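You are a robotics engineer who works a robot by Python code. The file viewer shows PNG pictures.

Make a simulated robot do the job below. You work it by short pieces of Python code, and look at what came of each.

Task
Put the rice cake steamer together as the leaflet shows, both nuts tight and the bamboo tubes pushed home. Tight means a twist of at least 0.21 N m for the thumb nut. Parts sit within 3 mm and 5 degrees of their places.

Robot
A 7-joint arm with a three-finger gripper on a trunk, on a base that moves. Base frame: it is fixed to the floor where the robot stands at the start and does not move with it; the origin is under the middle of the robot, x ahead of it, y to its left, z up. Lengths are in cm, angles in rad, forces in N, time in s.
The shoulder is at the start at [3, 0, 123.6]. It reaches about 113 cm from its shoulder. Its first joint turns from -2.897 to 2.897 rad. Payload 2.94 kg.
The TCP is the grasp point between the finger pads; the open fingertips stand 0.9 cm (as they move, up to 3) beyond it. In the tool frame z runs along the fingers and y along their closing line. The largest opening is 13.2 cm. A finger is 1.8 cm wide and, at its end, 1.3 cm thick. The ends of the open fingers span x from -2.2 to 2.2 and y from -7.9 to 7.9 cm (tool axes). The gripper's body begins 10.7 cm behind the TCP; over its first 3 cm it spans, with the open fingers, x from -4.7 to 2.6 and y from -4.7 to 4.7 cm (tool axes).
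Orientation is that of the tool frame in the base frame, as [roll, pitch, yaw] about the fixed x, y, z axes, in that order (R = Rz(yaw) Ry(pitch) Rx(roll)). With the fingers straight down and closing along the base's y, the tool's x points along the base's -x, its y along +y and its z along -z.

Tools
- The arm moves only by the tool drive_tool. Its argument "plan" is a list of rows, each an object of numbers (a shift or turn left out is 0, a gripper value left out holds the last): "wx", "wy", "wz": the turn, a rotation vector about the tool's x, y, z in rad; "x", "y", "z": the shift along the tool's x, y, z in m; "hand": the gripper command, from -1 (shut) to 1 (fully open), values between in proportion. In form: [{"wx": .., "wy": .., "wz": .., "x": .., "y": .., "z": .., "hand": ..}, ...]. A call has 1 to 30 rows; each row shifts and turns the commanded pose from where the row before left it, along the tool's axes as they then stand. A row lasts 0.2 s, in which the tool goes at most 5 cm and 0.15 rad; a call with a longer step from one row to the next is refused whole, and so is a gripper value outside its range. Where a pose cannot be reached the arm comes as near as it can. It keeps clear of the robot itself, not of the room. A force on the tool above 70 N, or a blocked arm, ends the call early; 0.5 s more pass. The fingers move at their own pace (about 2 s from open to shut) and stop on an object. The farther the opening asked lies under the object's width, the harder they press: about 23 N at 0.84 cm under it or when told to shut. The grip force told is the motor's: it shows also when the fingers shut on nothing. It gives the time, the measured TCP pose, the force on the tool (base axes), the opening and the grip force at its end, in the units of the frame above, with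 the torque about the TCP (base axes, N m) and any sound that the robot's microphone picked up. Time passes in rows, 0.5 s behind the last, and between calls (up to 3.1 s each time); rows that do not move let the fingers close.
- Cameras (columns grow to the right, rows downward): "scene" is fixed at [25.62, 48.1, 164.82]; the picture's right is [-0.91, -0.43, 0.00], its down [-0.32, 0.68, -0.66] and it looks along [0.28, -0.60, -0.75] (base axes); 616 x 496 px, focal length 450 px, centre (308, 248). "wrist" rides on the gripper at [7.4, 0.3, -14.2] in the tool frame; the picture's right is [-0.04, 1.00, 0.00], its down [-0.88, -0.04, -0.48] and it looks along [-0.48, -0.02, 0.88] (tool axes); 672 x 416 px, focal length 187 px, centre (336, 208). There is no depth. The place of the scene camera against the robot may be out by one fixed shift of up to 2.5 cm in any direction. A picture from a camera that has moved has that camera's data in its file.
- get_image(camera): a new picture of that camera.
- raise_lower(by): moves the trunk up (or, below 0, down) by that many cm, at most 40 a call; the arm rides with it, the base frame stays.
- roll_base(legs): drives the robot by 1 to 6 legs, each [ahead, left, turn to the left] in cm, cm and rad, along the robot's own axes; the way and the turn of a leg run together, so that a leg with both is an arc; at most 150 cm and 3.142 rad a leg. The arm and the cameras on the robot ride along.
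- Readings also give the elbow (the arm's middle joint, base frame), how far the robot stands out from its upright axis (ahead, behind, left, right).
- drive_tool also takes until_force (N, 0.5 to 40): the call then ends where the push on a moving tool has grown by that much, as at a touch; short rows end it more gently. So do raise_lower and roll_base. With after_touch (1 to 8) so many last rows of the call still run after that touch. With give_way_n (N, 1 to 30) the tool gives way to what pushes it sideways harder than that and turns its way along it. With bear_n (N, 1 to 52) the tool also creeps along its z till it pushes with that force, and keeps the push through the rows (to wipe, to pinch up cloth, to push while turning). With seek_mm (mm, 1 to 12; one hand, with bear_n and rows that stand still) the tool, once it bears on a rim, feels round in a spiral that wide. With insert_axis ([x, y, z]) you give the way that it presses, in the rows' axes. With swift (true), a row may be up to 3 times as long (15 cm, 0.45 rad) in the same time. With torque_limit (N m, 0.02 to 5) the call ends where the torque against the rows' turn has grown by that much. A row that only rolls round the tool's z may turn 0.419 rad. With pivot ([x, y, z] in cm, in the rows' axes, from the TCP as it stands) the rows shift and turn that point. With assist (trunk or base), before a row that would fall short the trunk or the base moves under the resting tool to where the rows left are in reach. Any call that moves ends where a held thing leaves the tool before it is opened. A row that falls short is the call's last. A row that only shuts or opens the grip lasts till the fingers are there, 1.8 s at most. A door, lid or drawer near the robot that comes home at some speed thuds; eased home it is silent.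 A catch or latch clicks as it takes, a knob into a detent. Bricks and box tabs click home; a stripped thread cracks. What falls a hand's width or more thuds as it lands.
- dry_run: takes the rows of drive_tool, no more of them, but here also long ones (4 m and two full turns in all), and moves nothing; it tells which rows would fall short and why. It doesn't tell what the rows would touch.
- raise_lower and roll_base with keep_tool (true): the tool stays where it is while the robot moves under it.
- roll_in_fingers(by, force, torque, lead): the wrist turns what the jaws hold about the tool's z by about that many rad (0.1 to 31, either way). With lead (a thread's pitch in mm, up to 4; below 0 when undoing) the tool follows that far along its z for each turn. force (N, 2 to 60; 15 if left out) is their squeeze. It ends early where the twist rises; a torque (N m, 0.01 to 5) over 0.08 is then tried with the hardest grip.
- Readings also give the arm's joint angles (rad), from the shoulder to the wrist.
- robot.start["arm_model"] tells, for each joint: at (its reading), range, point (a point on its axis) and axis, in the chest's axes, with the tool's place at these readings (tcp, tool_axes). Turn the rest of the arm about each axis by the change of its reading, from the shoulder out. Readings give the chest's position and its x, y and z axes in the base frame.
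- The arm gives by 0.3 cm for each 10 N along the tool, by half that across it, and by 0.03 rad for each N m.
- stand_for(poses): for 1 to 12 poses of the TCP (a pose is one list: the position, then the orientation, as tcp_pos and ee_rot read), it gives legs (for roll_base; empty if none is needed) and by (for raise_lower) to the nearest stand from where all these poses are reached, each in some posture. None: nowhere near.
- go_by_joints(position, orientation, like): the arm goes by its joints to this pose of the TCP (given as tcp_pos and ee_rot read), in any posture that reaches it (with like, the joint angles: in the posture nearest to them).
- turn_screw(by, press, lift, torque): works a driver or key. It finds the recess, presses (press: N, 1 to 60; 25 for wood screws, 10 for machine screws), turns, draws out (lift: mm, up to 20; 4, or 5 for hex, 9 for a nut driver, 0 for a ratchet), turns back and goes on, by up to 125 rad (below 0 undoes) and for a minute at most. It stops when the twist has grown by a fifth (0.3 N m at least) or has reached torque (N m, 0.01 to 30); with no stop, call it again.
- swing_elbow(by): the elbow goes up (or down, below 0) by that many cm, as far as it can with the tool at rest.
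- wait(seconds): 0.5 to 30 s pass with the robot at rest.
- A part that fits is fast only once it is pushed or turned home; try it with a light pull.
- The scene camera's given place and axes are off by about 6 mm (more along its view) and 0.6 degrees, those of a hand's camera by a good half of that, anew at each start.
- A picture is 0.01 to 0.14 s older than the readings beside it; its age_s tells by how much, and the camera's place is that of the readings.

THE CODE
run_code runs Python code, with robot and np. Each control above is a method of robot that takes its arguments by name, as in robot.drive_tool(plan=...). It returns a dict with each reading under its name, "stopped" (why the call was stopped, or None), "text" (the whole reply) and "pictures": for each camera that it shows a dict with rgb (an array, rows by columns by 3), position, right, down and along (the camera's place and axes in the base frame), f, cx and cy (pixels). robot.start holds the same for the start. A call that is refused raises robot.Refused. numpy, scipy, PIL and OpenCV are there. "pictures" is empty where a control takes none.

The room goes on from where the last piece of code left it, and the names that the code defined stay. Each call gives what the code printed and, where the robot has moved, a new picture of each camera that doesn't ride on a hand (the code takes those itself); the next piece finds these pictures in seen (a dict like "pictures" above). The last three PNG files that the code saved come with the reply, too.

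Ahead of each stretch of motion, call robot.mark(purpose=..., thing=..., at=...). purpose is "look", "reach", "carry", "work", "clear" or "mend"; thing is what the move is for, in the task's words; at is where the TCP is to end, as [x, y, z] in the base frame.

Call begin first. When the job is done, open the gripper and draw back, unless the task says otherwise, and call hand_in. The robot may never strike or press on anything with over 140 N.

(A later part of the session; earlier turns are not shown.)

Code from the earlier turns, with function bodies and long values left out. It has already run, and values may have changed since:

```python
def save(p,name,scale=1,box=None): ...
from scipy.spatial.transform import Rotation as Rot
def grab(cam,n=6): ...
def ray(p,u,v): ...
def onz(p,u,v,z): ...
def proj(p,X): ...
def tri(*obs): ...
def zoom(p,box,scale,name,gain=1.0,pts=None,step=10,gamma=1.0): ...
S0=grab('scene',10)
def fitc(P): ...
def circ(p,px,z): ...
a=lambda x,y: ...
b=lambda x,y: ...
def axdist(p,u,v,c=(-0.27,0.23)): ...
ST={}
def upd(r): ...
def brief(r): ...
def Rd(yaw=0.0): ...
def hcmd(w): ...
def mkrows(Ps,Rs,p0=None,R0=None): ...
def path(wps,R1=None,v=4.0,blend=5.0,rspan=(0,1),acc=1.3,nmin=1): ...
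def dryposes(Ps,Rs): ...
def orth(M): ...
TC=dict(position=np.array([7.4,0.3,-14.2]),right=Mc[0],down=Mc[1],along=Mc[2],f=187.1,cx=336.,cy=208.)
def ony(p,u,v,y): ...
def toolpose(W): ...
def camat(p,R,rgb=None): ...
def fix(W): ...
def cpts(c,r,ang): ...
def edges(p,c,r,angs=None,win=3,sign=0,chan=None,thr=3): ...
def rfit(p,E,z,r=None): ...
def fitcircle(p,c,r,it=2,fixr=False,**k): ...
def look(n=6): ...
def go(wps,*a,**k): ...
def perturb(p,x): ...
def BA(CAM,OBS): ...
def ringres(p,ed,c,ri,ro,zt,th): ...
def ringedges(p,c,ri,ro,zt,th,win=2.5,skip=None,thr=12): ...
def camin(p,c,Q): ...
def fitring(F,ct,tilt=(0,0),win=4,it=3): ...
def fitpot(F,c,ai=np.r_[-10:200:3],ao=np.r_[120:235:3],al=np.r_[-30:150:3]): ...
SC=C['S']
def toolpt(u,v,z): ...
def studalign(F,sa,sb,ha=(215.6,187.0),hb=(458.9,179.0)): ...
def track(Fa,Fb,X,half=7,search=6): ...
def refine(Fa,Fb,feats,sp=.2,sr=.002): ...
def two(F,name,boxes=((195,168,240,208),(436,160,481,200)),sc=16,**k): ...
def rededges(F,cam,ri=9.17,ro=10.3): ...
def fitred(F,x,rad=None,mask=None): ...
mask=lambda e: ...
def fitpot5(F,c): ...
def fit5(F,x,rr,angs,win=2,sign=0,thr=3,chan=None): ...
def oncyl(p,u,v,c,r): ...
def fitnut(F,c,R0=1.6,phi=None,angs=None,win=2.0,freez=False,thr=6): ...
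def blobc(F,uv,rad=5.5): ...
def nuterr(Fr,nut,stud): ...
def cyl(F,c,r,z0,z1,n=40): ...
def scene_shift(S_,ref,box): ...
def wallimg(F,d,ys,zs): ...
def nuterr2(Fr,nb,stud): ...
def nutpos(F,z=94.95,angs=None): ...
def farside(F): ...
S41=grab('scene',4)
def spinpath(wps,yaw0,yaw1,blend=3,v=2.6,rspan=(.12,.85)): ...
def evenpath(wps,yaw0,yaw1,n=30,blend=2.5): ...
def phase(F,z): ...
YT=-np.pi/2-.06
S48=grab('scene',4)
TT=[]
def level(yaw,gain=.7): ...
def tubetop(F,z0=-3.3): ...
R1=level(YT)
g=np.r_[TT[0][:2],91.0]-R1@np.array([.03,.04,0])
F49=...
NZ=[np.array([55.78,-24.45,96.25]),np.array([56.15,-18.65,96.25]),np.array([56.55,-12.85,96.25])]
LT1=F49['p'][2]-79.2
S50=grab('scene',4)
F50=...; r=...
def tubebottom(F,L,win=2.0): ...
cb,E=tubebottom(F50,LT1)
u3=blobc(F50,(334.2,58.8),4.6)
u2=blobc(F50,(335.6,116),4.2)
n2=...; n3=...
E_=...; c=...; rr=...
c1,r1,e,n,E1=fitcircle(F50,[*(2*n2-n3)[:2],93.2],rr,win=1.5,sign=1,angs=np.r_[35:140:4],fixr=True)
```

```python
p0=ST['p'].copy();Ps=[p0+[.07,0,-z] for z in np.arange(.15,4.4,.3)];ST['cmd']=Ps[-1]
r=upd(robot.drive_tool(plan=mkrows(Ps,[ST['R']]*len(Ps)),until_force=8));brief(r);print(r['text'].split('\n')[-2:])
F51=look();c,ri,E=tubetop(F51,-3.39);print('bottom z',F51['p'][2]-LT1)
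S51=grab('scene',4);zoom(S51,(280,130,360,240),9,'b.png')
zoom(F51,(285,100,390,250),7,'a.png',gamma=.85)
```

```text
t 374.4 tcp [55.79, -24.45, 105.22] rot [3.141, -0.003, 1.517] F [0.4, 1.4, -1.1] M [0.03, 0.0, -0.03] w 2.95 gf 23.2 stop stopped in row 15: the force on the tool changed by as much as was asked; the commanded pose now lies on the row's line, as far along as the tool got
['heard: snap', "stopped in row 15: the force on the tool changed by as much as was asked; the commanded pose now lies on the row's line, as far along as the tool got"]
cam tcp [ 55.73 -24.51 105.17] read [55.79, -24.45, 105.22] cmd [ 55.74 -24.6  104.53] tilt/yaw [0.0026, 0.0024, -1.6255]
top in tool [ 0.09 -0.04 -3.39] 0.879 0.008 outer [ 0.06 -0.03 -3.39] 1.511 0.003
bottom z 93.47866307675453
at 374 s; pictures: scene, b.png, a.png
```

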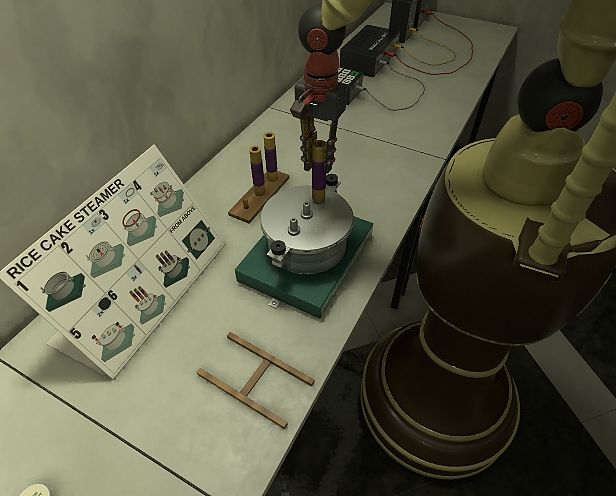

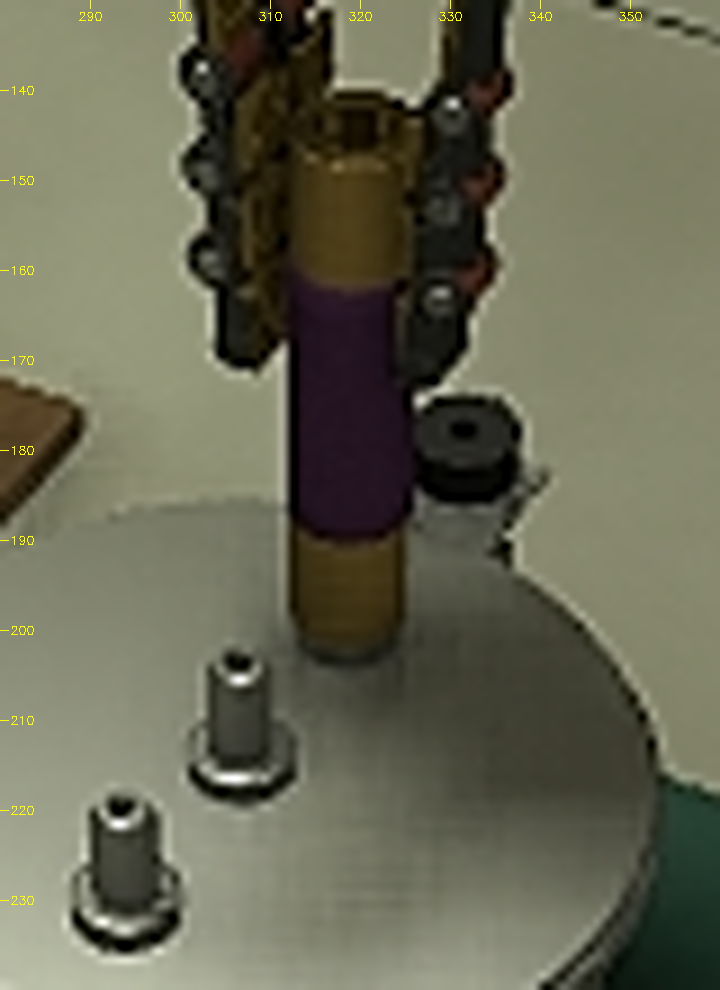

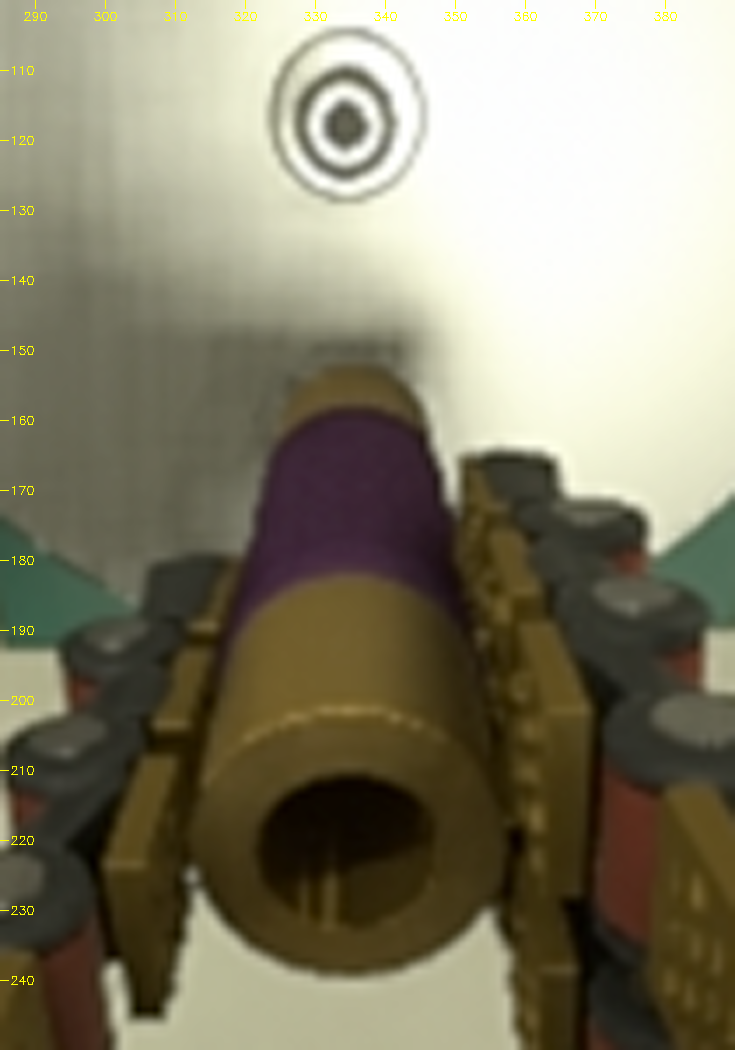

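```python
robot.mark(purpose='work',thing='bamboo tube',at=[55.78,-24.5,105.15])
r=upd(robot.drive_tool(plan=[dict(z=-.0007),dict(z=-.0007),dict(),dict(),dict()]));brief(r);print(r.get('mean force'),[l for l in r['text'].split('\n') if 'heard' in l])
r=upd(robot.drive_tool(plan=[dict(z=.0014)]+[dict(z=.001)]*6,until_force=15));brief(r);print([l for l in r['text'].split('\n') if 'heard' in l])
F52=look();c,ri,E=tubetop(F52,-3.39)
S52=grab('scene',4);print('tube shift in scene',scene_shift(S52,S51,(311,184,327,205)))
```

```text
t 375.5 tcp [55.79, -24.45, 105.22] rot [3.141, -0.003, 1.517] F [1.6, 3.1, -3.7] M [0.07, -0.01, -0.03] w 2.95 gf 22.6 stop None
[1.4, 3.26, -4.18] []
t 377.3 tcp [55.79, -24.58, 105.12] rot [3.141, -0.003, 1.517] F [-1.9, 1.6, 12.1] M [0.06, 0.07, 0.02] w 2.95 gf 22.9 stop None
[]
cam tcp [ 55.83 -24.6  105.04] read [55.79, -24.58, 105.12] cmd [ 55.74 -24.6  104.53] tilt/yaw [0.0041, 0.0001, -1.6253]
top in tool [ 0.04 -0.05 -3.39] 0.888 0.011 outer [ 0.04 -0.02 -3.39] 1.533 0.005
tube shift in scene [ 0.01 -0.01]
at 377 s; pictures: scene
```

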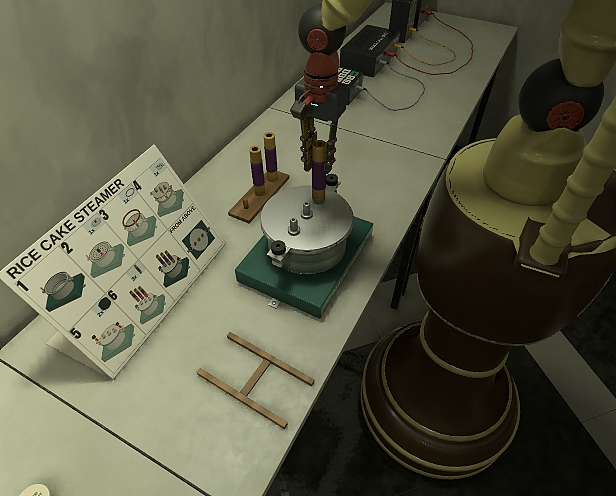

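```python
def fetch(T,zc):
    robot.mark(purpose='clear',thing='bamboo tube',at=[ST['p'][0],ST['p'][1],113.5])
    r=upd(robot.drive_tool(plan=[dict(z=zc),dict(hand=hcmd(5.0))]));brief(r)
    F=look();tubetop(F,-3.39)
    R1=level(YT);g=np.r_[T[:2],91.0]-R1@np.array([.05,0,0])
    robot.mark(purpose='reach',thing='bamboo tube',at=g.tolist())
    r=go([[ST['p'][0],ST['p'][1],115],[g[0],g[1],109],g],R1,blend=[2.5,6],v=3.5,acc=1.0)
    F=look();print('tool z',np.round(F['R'][:,2],4).tolist())
    c,ri,E=tubetop(F,F['p'][2]-94.28)
    ok=abs(c[0]-.05)<.45 and abs(c[1]+.04)<.6 and .8<ri<.95
    if ok:
        r=upd(robot.drive_tool(plan=[dict(x=float(c[0]-.06)/100*.8,y=float(c[1]+.04)/100*.8),dict(hand=-1.0)]));brief(r)
        F=look();c,ri,E=tubetop(F,F['p'][2]-94.28)
    zoom(F,(285,140,390,260),8,'a.png',gamma=.7,pts=E)
    return F,ok
F53,ok=fetch(TT[1],-.004);print(ok)
```

```text
t 378.6 tcp [55.77, -24.59, 105.09] rot [-3.141, -0.002, 1.513] F [0.9, -0.4, 0.5] M [0.01, 0.0, 0.03] w 5.01 gf 0.0 stop None
cam tcp [ 55.81 -24.61 105.02] read [55.77, -24.59, 105.09] cmd [ 55.74 -24.6  104.53] tilt/yaw [0.0023, 0.0004, -1.6261]
top in tool [ 0.03 -0.03 -3.39] 0.896 0.007 outer [ 0.01 -0.02 -3.39] 1.533 0.004
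t 382.6 tcp [78.32, -34.3, 91.09] rot [3.14, -0.002, 1.506] F [0.4, 0.0, 0.5] M [0.0, 0.0, -0.01] w 5.01 gf 0.1 stop None
cam tcp [ 78.3  -34.37  91.1 ] read [78.32, -34.3, 91.09] cmd [ 78.28 -34.28  91.  ] tilt/yaw [0.002, 0.0018, -1.6357]
tool z [0.0002, 0.0024, -1.0]
top in tool [ 0.25 -0.1  -3.18] 0.886 0.008 outer [ 0.15 -0.09 -3.18] 1.477 0.007
t 383.9 tcp [78.3, -34.2, 91.17] rot [-3.14, 0.003, 1.507] F [-0.5, 0.7, 1.8] M [0.0, 0.0, 0.0] w 2.96 gf 23.5 stop None
cam tcp [ 78.49 -34.15  91.29] read [78.3, -34.2, 91.17] cmd [ 78.28 -34.28  91.  ] tilt/yaw [-0.0033, -0.0017, -1.6357]
top in tool [-0.02 -0.   -2.99] 0.889 0.013 outer [-0.18  0.01 -2.99] 1.454 0.008
True
at 384 s; pictures: scene, a.png
```

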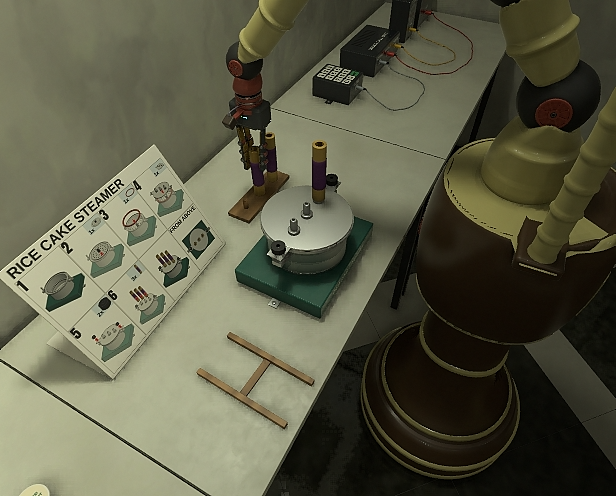

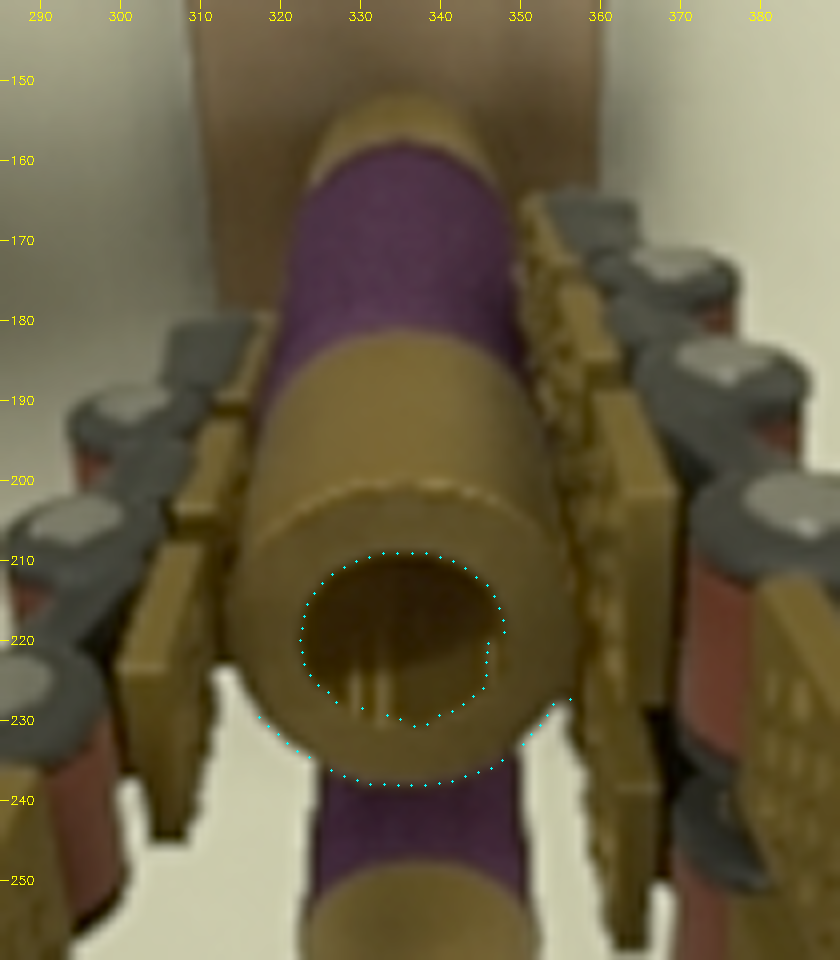

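```python
NZ=[np.array([55.82,-24.52,96.25]),np.array([56.24,-18.68,96.25]),np.array([56.66,-12.85,96.25])]
F50ref=F50
def bring(N,L):
    robot.mark(purpose='carry',thing='bamboo tube',at=[N[0],N[1],93.45+L])
    p=ST['p']
    r=go([[p[0],p[1],110],[N[0]+8,N[1]-.5,110.6],[N[0],N[1],110.3],[N[0],N[1],97.25+L]],level(YT),blend=[9,4,.8],v=3.2,acc=.7)
    return look()
LT2=91.2-79.2
F54=bring(NZ[1],LT2)
cb,E=tubebottom(F54,LT2)
u3=blobc(F54,proj(F54,NZ[2]),4.3);n3=onz(F54,*u3,96.25);print(u3,n3)
cl,rl,e,n,El=fitcircle(F54,[56.24,-18.68,92.72],10.57,win=2.5,it=2,sign=-1,angs=np.r_[-30:75:3,100:205:3]);print('lid',cl,rl,e)
cl0,rl0,e,n,_=fitcircle(F50,[56.24,-18.68,92.72],10.57,win=2.5,it=2,sign=-1,angs=np.r_[-30:75:3,100:205:3]);print('lid before',cl0,rl0,e)
tb=F54['p']+F54['R']@cb;print('tube bottom',tb,'target',NZ[1]+n3-NZ[2],NZ[1]+cl-cl0,'tool z',F54['R'][:,2].round(4).tolist())
zoom(F54,(240,40,430,260),5,'a.png',gamma=.85,pts=np.r_[E,El,[u3]])
```

```text
t 388.1 tcp [55.96, -18.9, 108.94] rot [-3.14, -0.003, 1.513] F [0.8, -0.8, -0.3] M [-0.01, 0.0, 0.02] w 2.96 gf 22.7 stop None
cam tcp [ 56.17 -18.81 108.93] read [55.96, -18.9, 108.94] cmd [ 56.24 -18.68 109.25] tilt/yaw [-0.0002, 0.0024, -1.6281]
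bottom in tool [ 0.1  -0.06 12.  ] 0.056 band end [ 0.1  -0.05  8.3 ] 0.014
[336.15 115.98] [ 56.81 -12.87  96.25]
lid [ 56.58 -18.47  92.72] 10.493261060293328 0.037
lid before [ 56.39 -18.71  92.72] 10.56292246916605 0.03
tube bottom [ 56.1  -18.69  96.93] target [ 56.39 -18.7   96.25] [ 56.43 -18.44  96.25] tool z [-0.0016, 0.0015, -1.0]
at 388 s; pictures: scene, a.png
```

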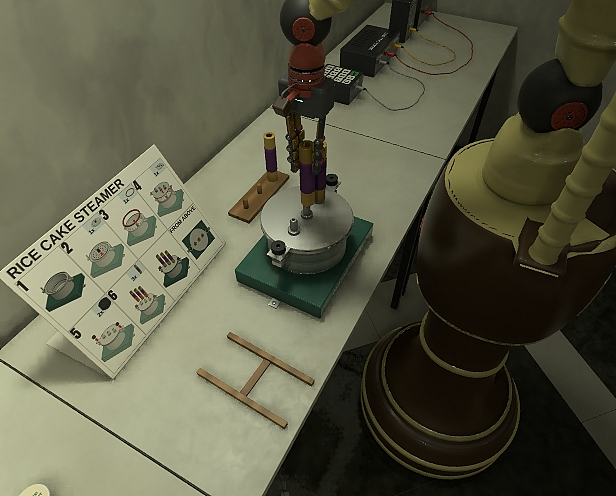

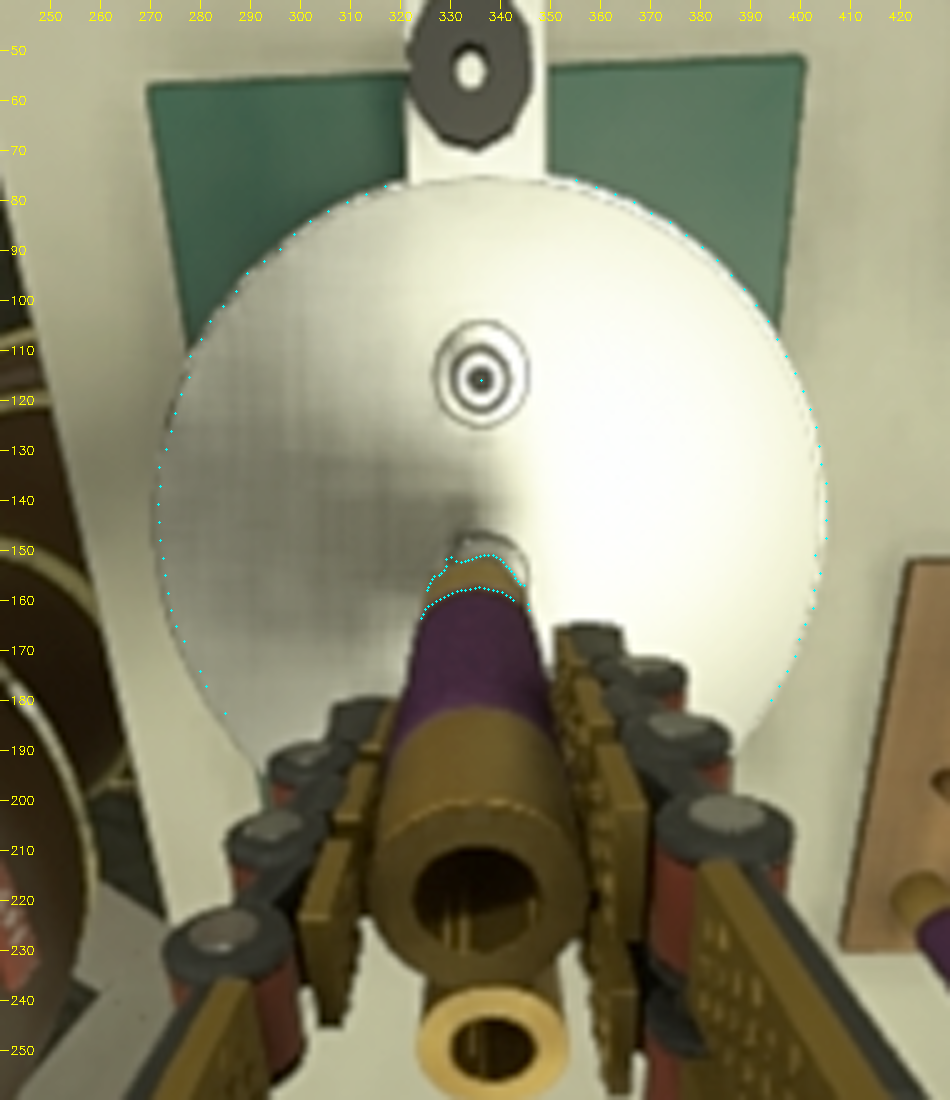

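```python
def pushhome(d,L):
    p0=ST['p'].copy();dz=p0[2]-L-93.45
    Ps=[p0+[d[0],d[1],0]]+[p0+[d[0],d[1],-z] for z in np.arange(.1,dz+.9,.3)];ST['cmd']=Ps[-1]
    r=upd(robot.drive_tool(plan=mkrows(Ps,[ST['R']]*len(Ps)),until_force=11));brief(r);print([l for l in r['text'].split('\n') if 'heard' in l])
    F=look();tubetop(F,L-15.08);print('bottom z',F['p'][2]-L);return F
robot.mark(purpose='work',thing='bamboo tube',at=[56.3,-18.7,105.45])
F55=pushhome([.27,0],LT2)
S55=grab('scene',4);zoom(S55,(270,130,350,245),9,'b.png')
```

```text
t 392.0 tcp [56.07, -18.81, 105.39] rot [3.142, -0.005, 1.515] F [0.6, 2.5, -2.1] M [0.05, -0.09, -0.02] w 2.96 gf 23.5 stop stopped in row 16: the force on the tool changed by as much as was asked; the commanded pose now lies on the row's line, as far along as the tool got
['heard: snap']
cam tcp [ 56.21 -18.75 105.38] read [56.07, -18.81, 105.39] cmd [ 56.44 -18.81 104.63] tilt/yaw [0.0029, 0.0023, -1.6277]
top in tool [-0.02 -0.05 -3.08] 0.894 0.012 outer [-0.16 -0.04 -3.08] 1.464 0.013
bottom z 93.37537851408082
at 392 s; pictures: scene, b.png
```

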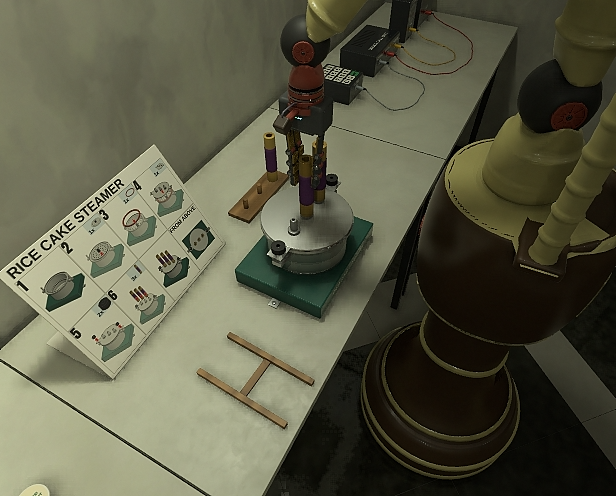

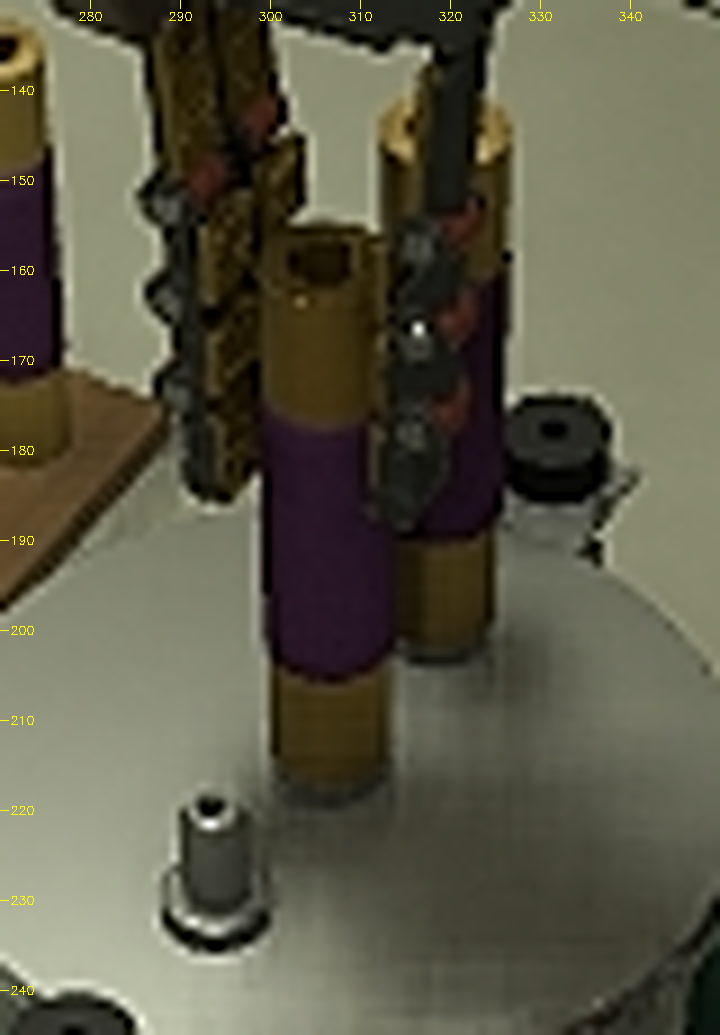

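```python
F56,ok=fetch(TT[2],0.0);print(ok)
```

```text
t 393.2 tcp [56.04, -18.82, 105.49] rot [-3.14, -0.003, 1.515] F [-0.1, -0.2, -0.1] M [0.0, 0.02, -0.01] w 4.99 gf 0.0 stop None
cam tcp [ 56.02 -18.78 105.43] read [56.04, -18.82, 105.49] cmd [ 56.44 -18.81 104.63] tilt/yaw [0.001, 0.0035, -1.6285]
top in tool [ 0.3   0.06 -3.39] 0.866 0.009 outer [ 0.22  0.07 -3.39] 1.46 0.007
t 397.7 tcp [78.06, -41.51, 90.87] rot [-3.14, -0.005, 1.515] F [-0.3, -0.8, 0.7] M [0.06, 0.0, -0.01] w 4.99 gf 0.1 stop None
cam tcp [ 78.19 -41.5   90.81] read [78.06, -41.51, 90.87] cmd [ 77.82 -41.28  91.  ] tilt/yaw [0.003, 0.0041, -1.6268]
tool z [-0.0006, 0.0045, -1.0]
Traceback (most recent call last):
  File "code88", line 10, in fetch
    c,ri,E=tubetop(F,F['p'][2]-94.28)
           ~~~~~~~^^^^^^^^^^^^^^^^^^^
  File "code83", line 11, in tubetop
    c2,ro,e2,n,E2=fitcircle(T_,c,1.53*ri/.86,win=2,it=2,angs=np.r_[110:250:5])
                  ~~~~~~~~~^^^^^^^^^^^^^^^^^^^^^^^^^^^^^^^^^^^^^^^^^^^^^^^^^^^
  File "code12", line 27, in fitcircle
    E=edges(p,c,r,**k); c,r,e,n=rfit(p,E,c[2],r if fixr else None)
                                ~~~~^^^^^^^^^^^^^^^^^^^^^^^^^^^^^^
  File "code12", line 21, in rfit
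    P=np.array([onz(p,u,v,z) for u,v in E])[:,:2]; c0,r0,_=fitc(P)
      ~~~~~~~~~~~~~~~~~~~~~~~~~~~~~~~~~~~~~^^^^^^
IndexError: too many indices for array: array is 1-dimensional, but 2 were indexed
at 398 s; pictures: scene
```

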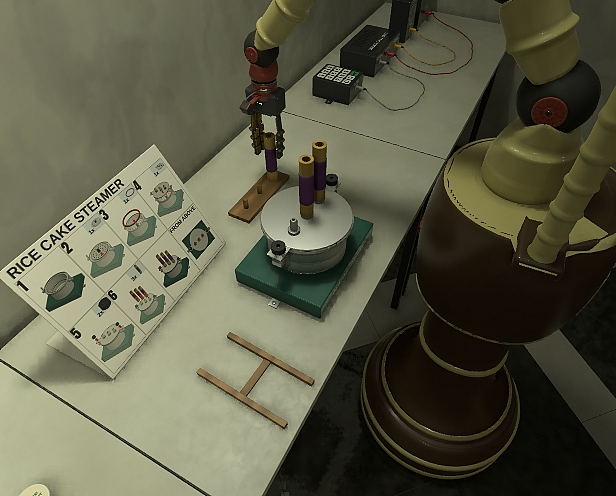

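```python
F56=look()
c0=F56['R'].T@(np.r_[TT[2][:2],94.28]-F56['p']);print(c0)
T_={**TC,'rgb':F56['rgb']}
c,ri,e,n,E=fitcircle(T_,c0,.87,win=3,sign=1,it=3,angs=np.arange(0,360,8));print(c,ri,e,n)
zoom(F56,(285,140,390,260),8,'a.png',gamma=.7,pts=E)
```

```text
cam tcp [ 78.19 -41.5   90.81] read [78.06, -41.51, 90.87] cmd [ 77.82 -41.28  91.  ] tilt/yaw [0.003, 0.0041, -1.6268]
[ 0.26 -0.38 -3.47]
[ 0.37 -0.38 -3.47] 0.8818258783700091 0.007 44
at 398 s; pictures: a.png
```

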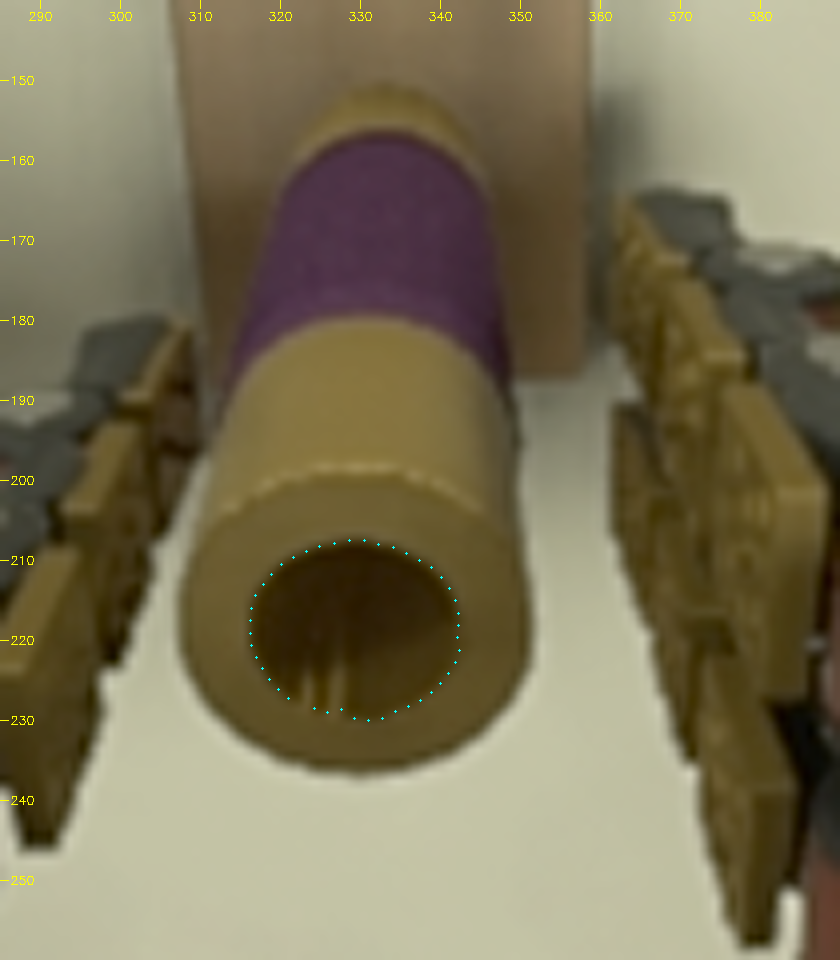

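```python
r=upd(robot.drive_tool(plan=[dict(x=.0024,y=-.003),dict(hand=-1.0)]));brief(r)
F57=look();assert 2.85<r['grip_width']<3.1
LT3=(F57['p'][2]+r['tcp_pos'][2]+F56['p'][2])/3-79.2;print(LT3)
F58=bring(NZ[2],LT3)
cb,E=tubebottom(F58,LT3)
# fixed landmarks shared with the picture over the middle nozzle
n3=onz(F54,336.15,115.98,96.25)
F58r=refine(F54,F58,[(334.1,54.1,94.4),(269.8,57.8,82.4),(400.6,51.5,82.4),(322,76,92.7),(349,75,92.7),(422,153,79.1),(410,229,79.1)])
tb=F58r['p']+F58r['R']@cb;print('tube bottom',tb,'target',n3,'tool z',F58r['R'][:,2].round(4).tolist())
print('nut A',onz(F54,*blobc({'rgb':255-F54['rgb']},(334.1,54.1),6),93.75))
zoom(F58,(240,60,430,260),5,'a.png',gamma=.85,pts=np.r_[E,proj(F58r,[[n3[0],n3[1]+1.4,93.1]])])
```

```text
t 399.3 tcp [77.74, -41.09, 90.87] rot [-3.139, -0.001, 1.509] F [-0.3, 0.8, -0.1] M [-0.01, 0.01, 0.02] w 2.94 gf 23.0 stop None
cam tcp [ 77.94 -41.11  90.9 ] read [77.74, -41.09, 90.87] cmd [ 77.82 -41.28  91.  ] tilt/yaw [-0.0012, 0.0044, -1.6327]
11.6579796240691
t 404.3 tcp [56.07, -12.88, 109.04] rot [3.136, 0.0, 1.509] F [0.2, 0.1, 0.5] M [-0.03, -0.09, 0.0] w 2.94 gf 22.6 stop None
cam tcp [ 56.18 -12.83 109.02] read [56.07, -12.88, 109.04] cmd [ 56.66 -12.85 108.91] tilt/yaw [0.0037, -0.0041, -1.6325]
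bottom in tool [ 0.06  0.08 11.66] 0.011 band end [0.1  0.03 7.96] 0.008
refine [ 0.12  0.   -0.07] [-0.0002, -0.0005, -0.0014] res px [-0.0, 0.6, 0.0, -0.0, 0.1, 0.0, 0.5, -0.5, -0.5, -0.1, -0.1, 0.1] [np.float32(0.11), np.float32(0.03), np.float32(0.01), np.float32(0.13), np.float32(0.1), np.float32(0.02), np.float32(0.63)]
tube bottom [ 56.45 -12.78  97.29] target [ 56.81 -12.87  96.25] tool z [0.0055, -0.0006, -1.0]
nut A [57.24 -6.11 93.75]
at 404 s; pictures: scene, a.png
```

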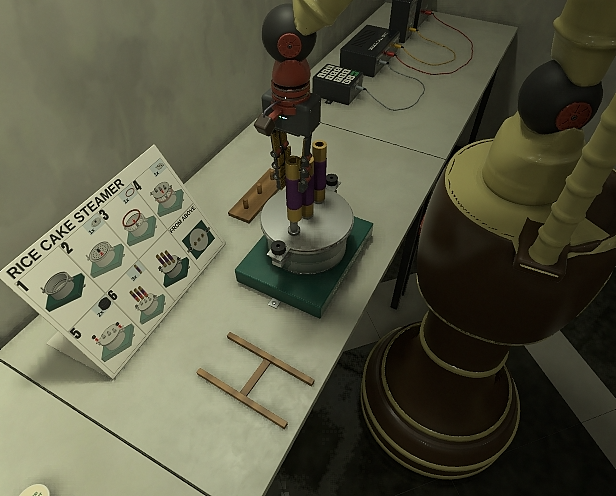

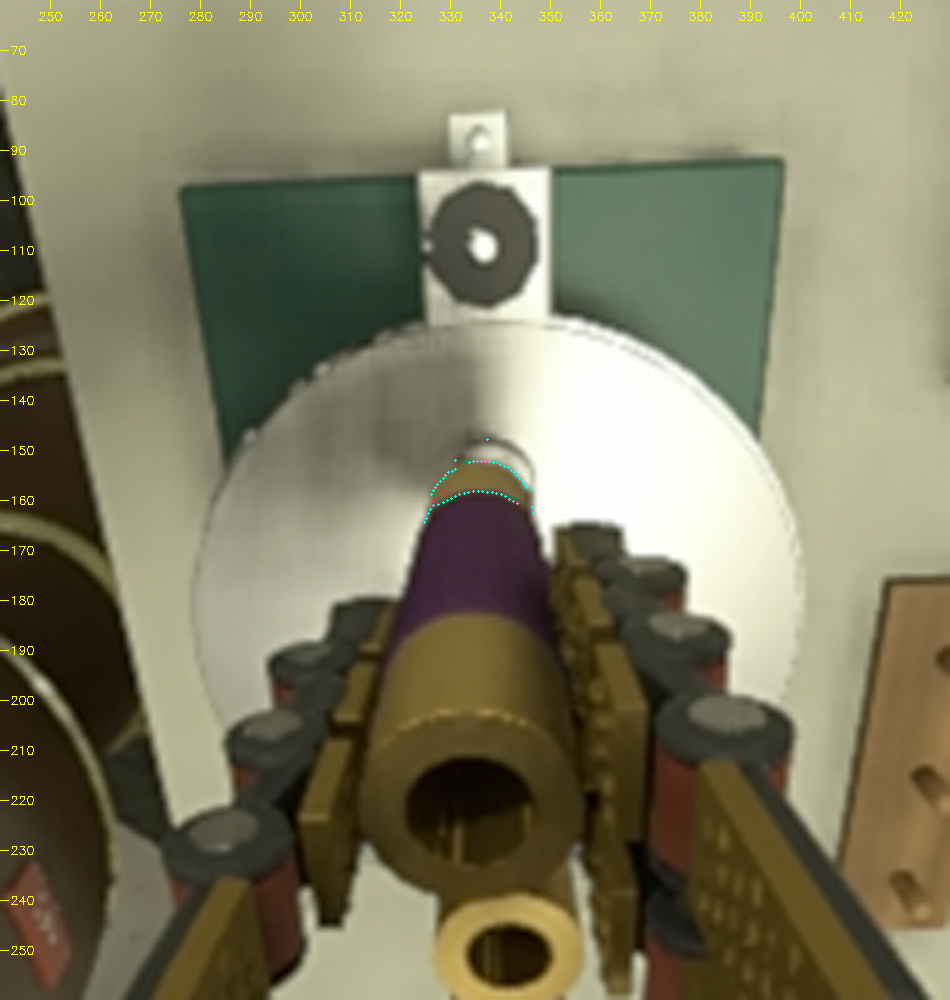

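```python
robot.mark(purpose='work',thing='bamboo tube',at=[56.6,-12.9,105.1])
F59=pushhome([.34,-.08],LT3)
S59=grab('scene',4);zoom(S59,(260,135,350,262),8,'b.png')
```

```text
t 408.3 tcp [56.45, -12.94, 105.06] rot [3.138, 0.0, 1.511] F [-1.9, 1.9, -3.5] M [0.01, -0.02, 0.0] w 2.94 gf 22.5 stop stopped in row 17: the force on the tool changed by as much as was asked; the commanded pose now lies on the row's line, as far along as the tool got
['heard: snap']
cam tcp [ 56.73 -12.89 105.08] read [56.45, -12.94, 105.06] cmd [ 56.52 -12.91 104.42] tilt/yaw [0.0026, -0.0033, -1.6312]
top in tool [-0.17 -0.03 -3.42] 0.892 0.014 outer [-0.28 -0.02 -3.42] 1.496 0.007
bottom z 93.4235716369327
at 408 s; pictures: scene, b.png
```

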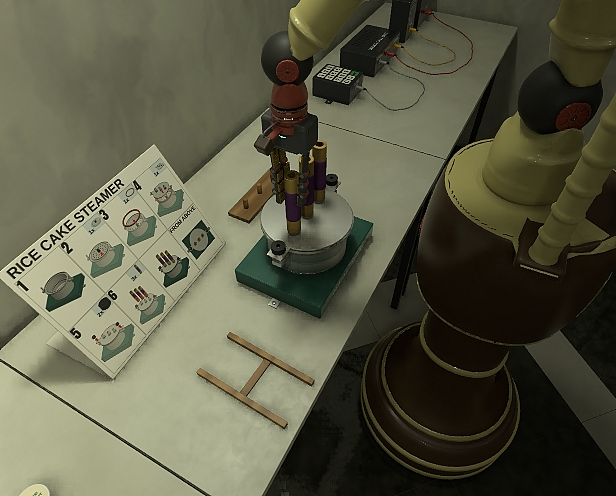

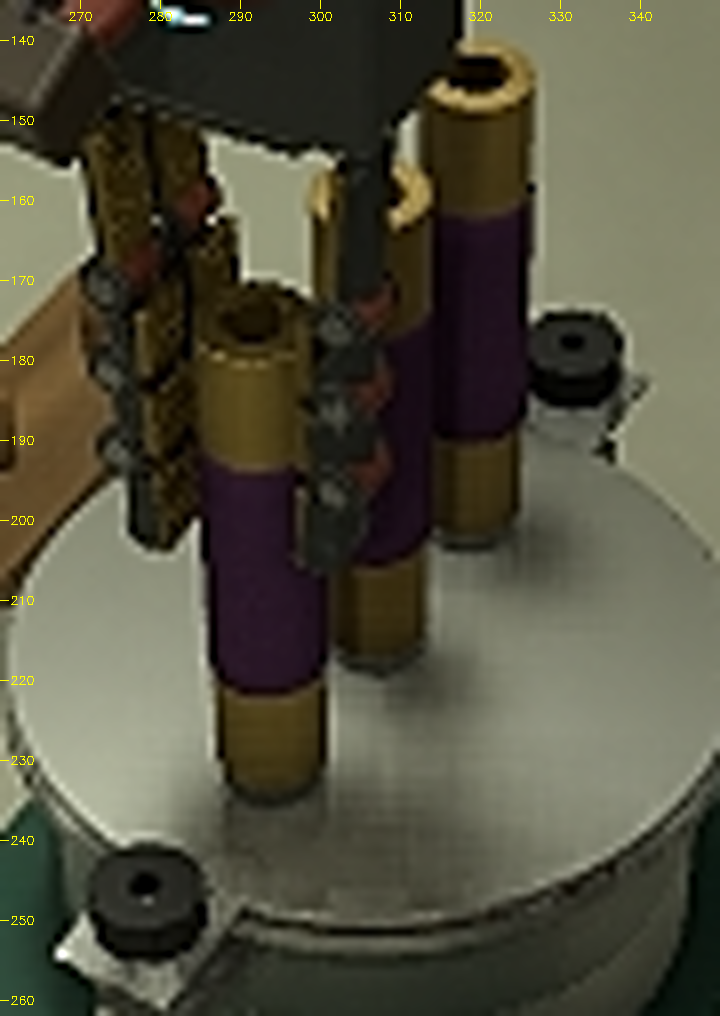

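```python
robot.mark(purpose='clear',thing='bamboo tube',at=[47,-8,121])
r=upd(robot.drive_tool(plan=[dict(hand=hcmd(5.2))]));brief(r)
look()
r=go([[ST['p'][0],ST['p'][1],117],[47,-8,121]],level(YT),hand=1.0,hand_at=.5,blend=3,v=3,acc=1.0);print([l for l in r['text'].split('\n') if 'heard' in l])
F60=look();S60=grab('scene',8)
zoom(S60,(200,120,400,330),5.5,'a.png')
zoom(F60,(260,100,560,320),4,'w.png',gamma=.9)
for nm,bx in (('rack',(228,205,252,225)),('ring rest',(195,330,315,430)),('leaflet',(20,260,120,350)),('base',(235,262,325,320)),('keypad',(312,62,365,105))): print(nm,scene_shift(S60,S41 if nm=='ring rest' else S0,bx))
for uv in ((319.5,144),(306,159),(291.5,175)):
    u=blobc(S60,uv,5);print(u,onz(SC,*u,108.5))
```

```text
t 410.0 tcp [56.49, -12.97, 104.92] rot [3.139, 0.005, 1.509] F [-0.3, -0.2, 0.3] M [-0.02, -0.02, -0.04] w 5.17 gf 0.0 stop None
cam tcp [ 56.68 -12.82 105.03] read [56.49, -12.97, 104.92] cmd [ 56.52 -12.91 104.42] tilt/yaw [0.0006, -0.0016, -1.6317]
t 412.7 tcp [46.67, -8.08, 120.93] rot [3.137, 0.001, 1.517] F [0.5, 0.2, -0.7] M [-0.02, -0.04, -0.04] w 13.15 gf 0.0 stop None
[]
cam tcp [ 46.83  -7.98 120.95] read [46.67, -8.08, 120.93] cmd [ 47.  -8. 121.] tilt/yaw [0.0042, -0.0041, -1.6245]
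rack [0.05 0.05]
ring rest [-0.  0.]
leaflet [-0.  0.]
base [-0.    0.01]
keypad [-0.49  0.1 ]
[319.47 144.27] [ 55.85 -24.59 108.5 ]
[306.22 159.22] [ 56.26 -18.82 108.5 ]
[291.74 175.11] [ 56.74 -13.08 108.5 ]
at 413 s; pictures: scene, a.png, w.png
```

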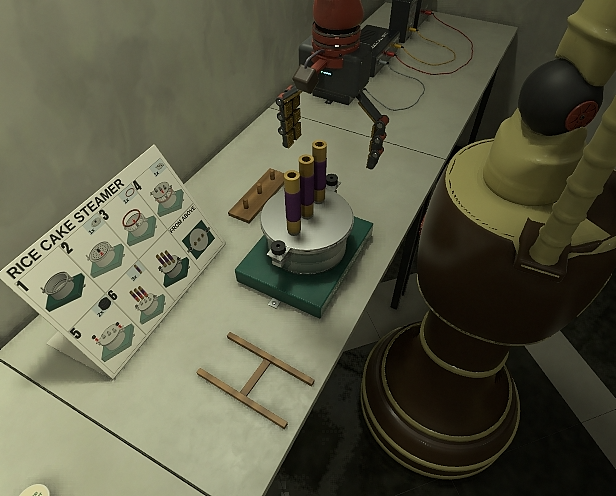

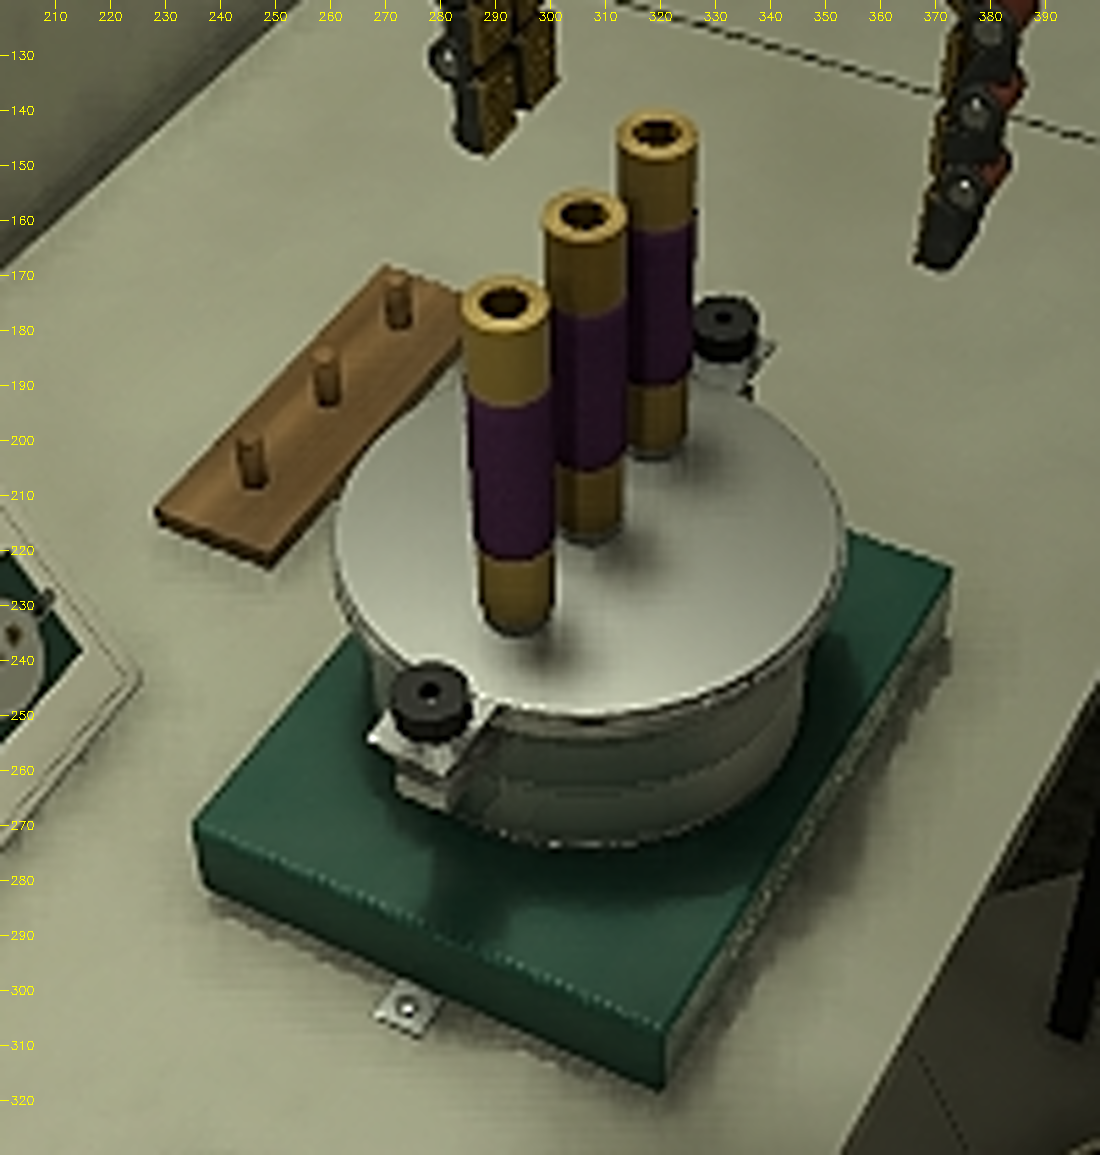

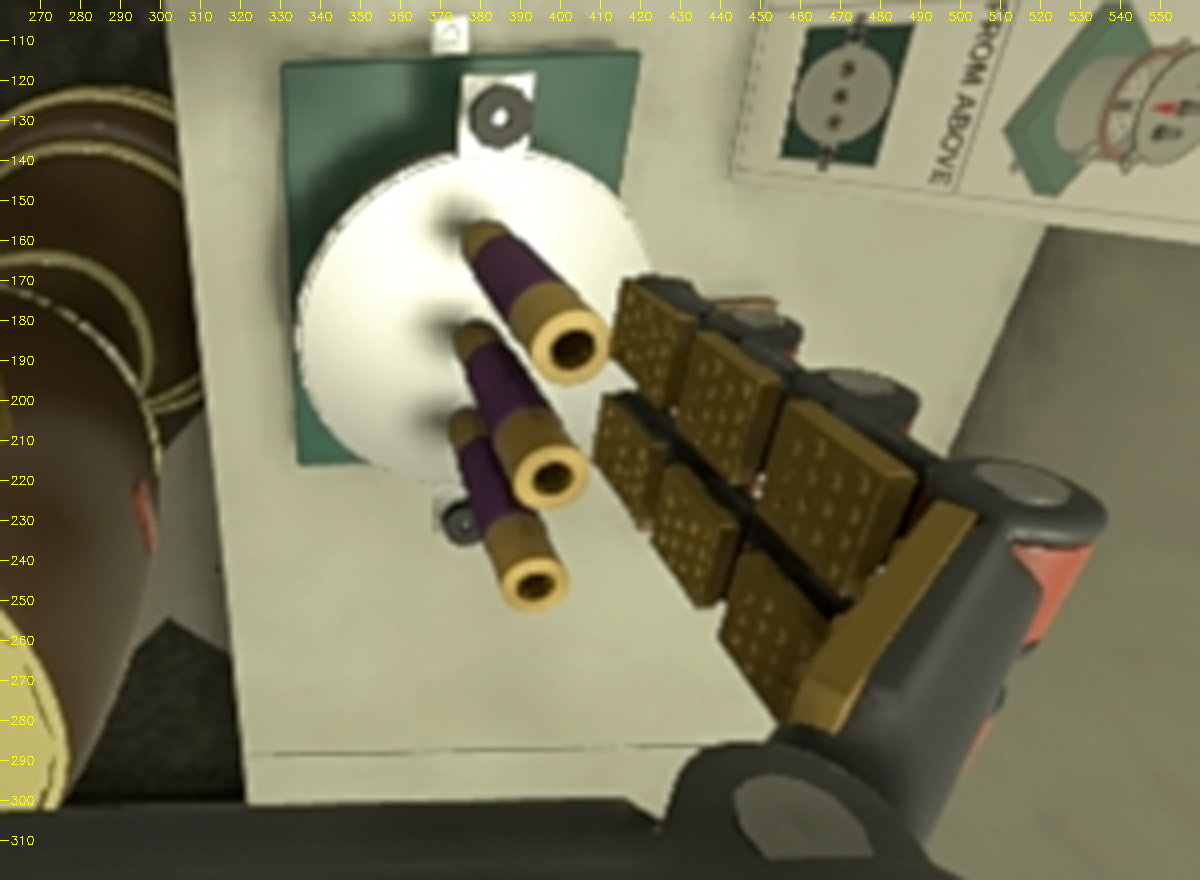

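Request:
hand_in()

```text
Handed in.
```

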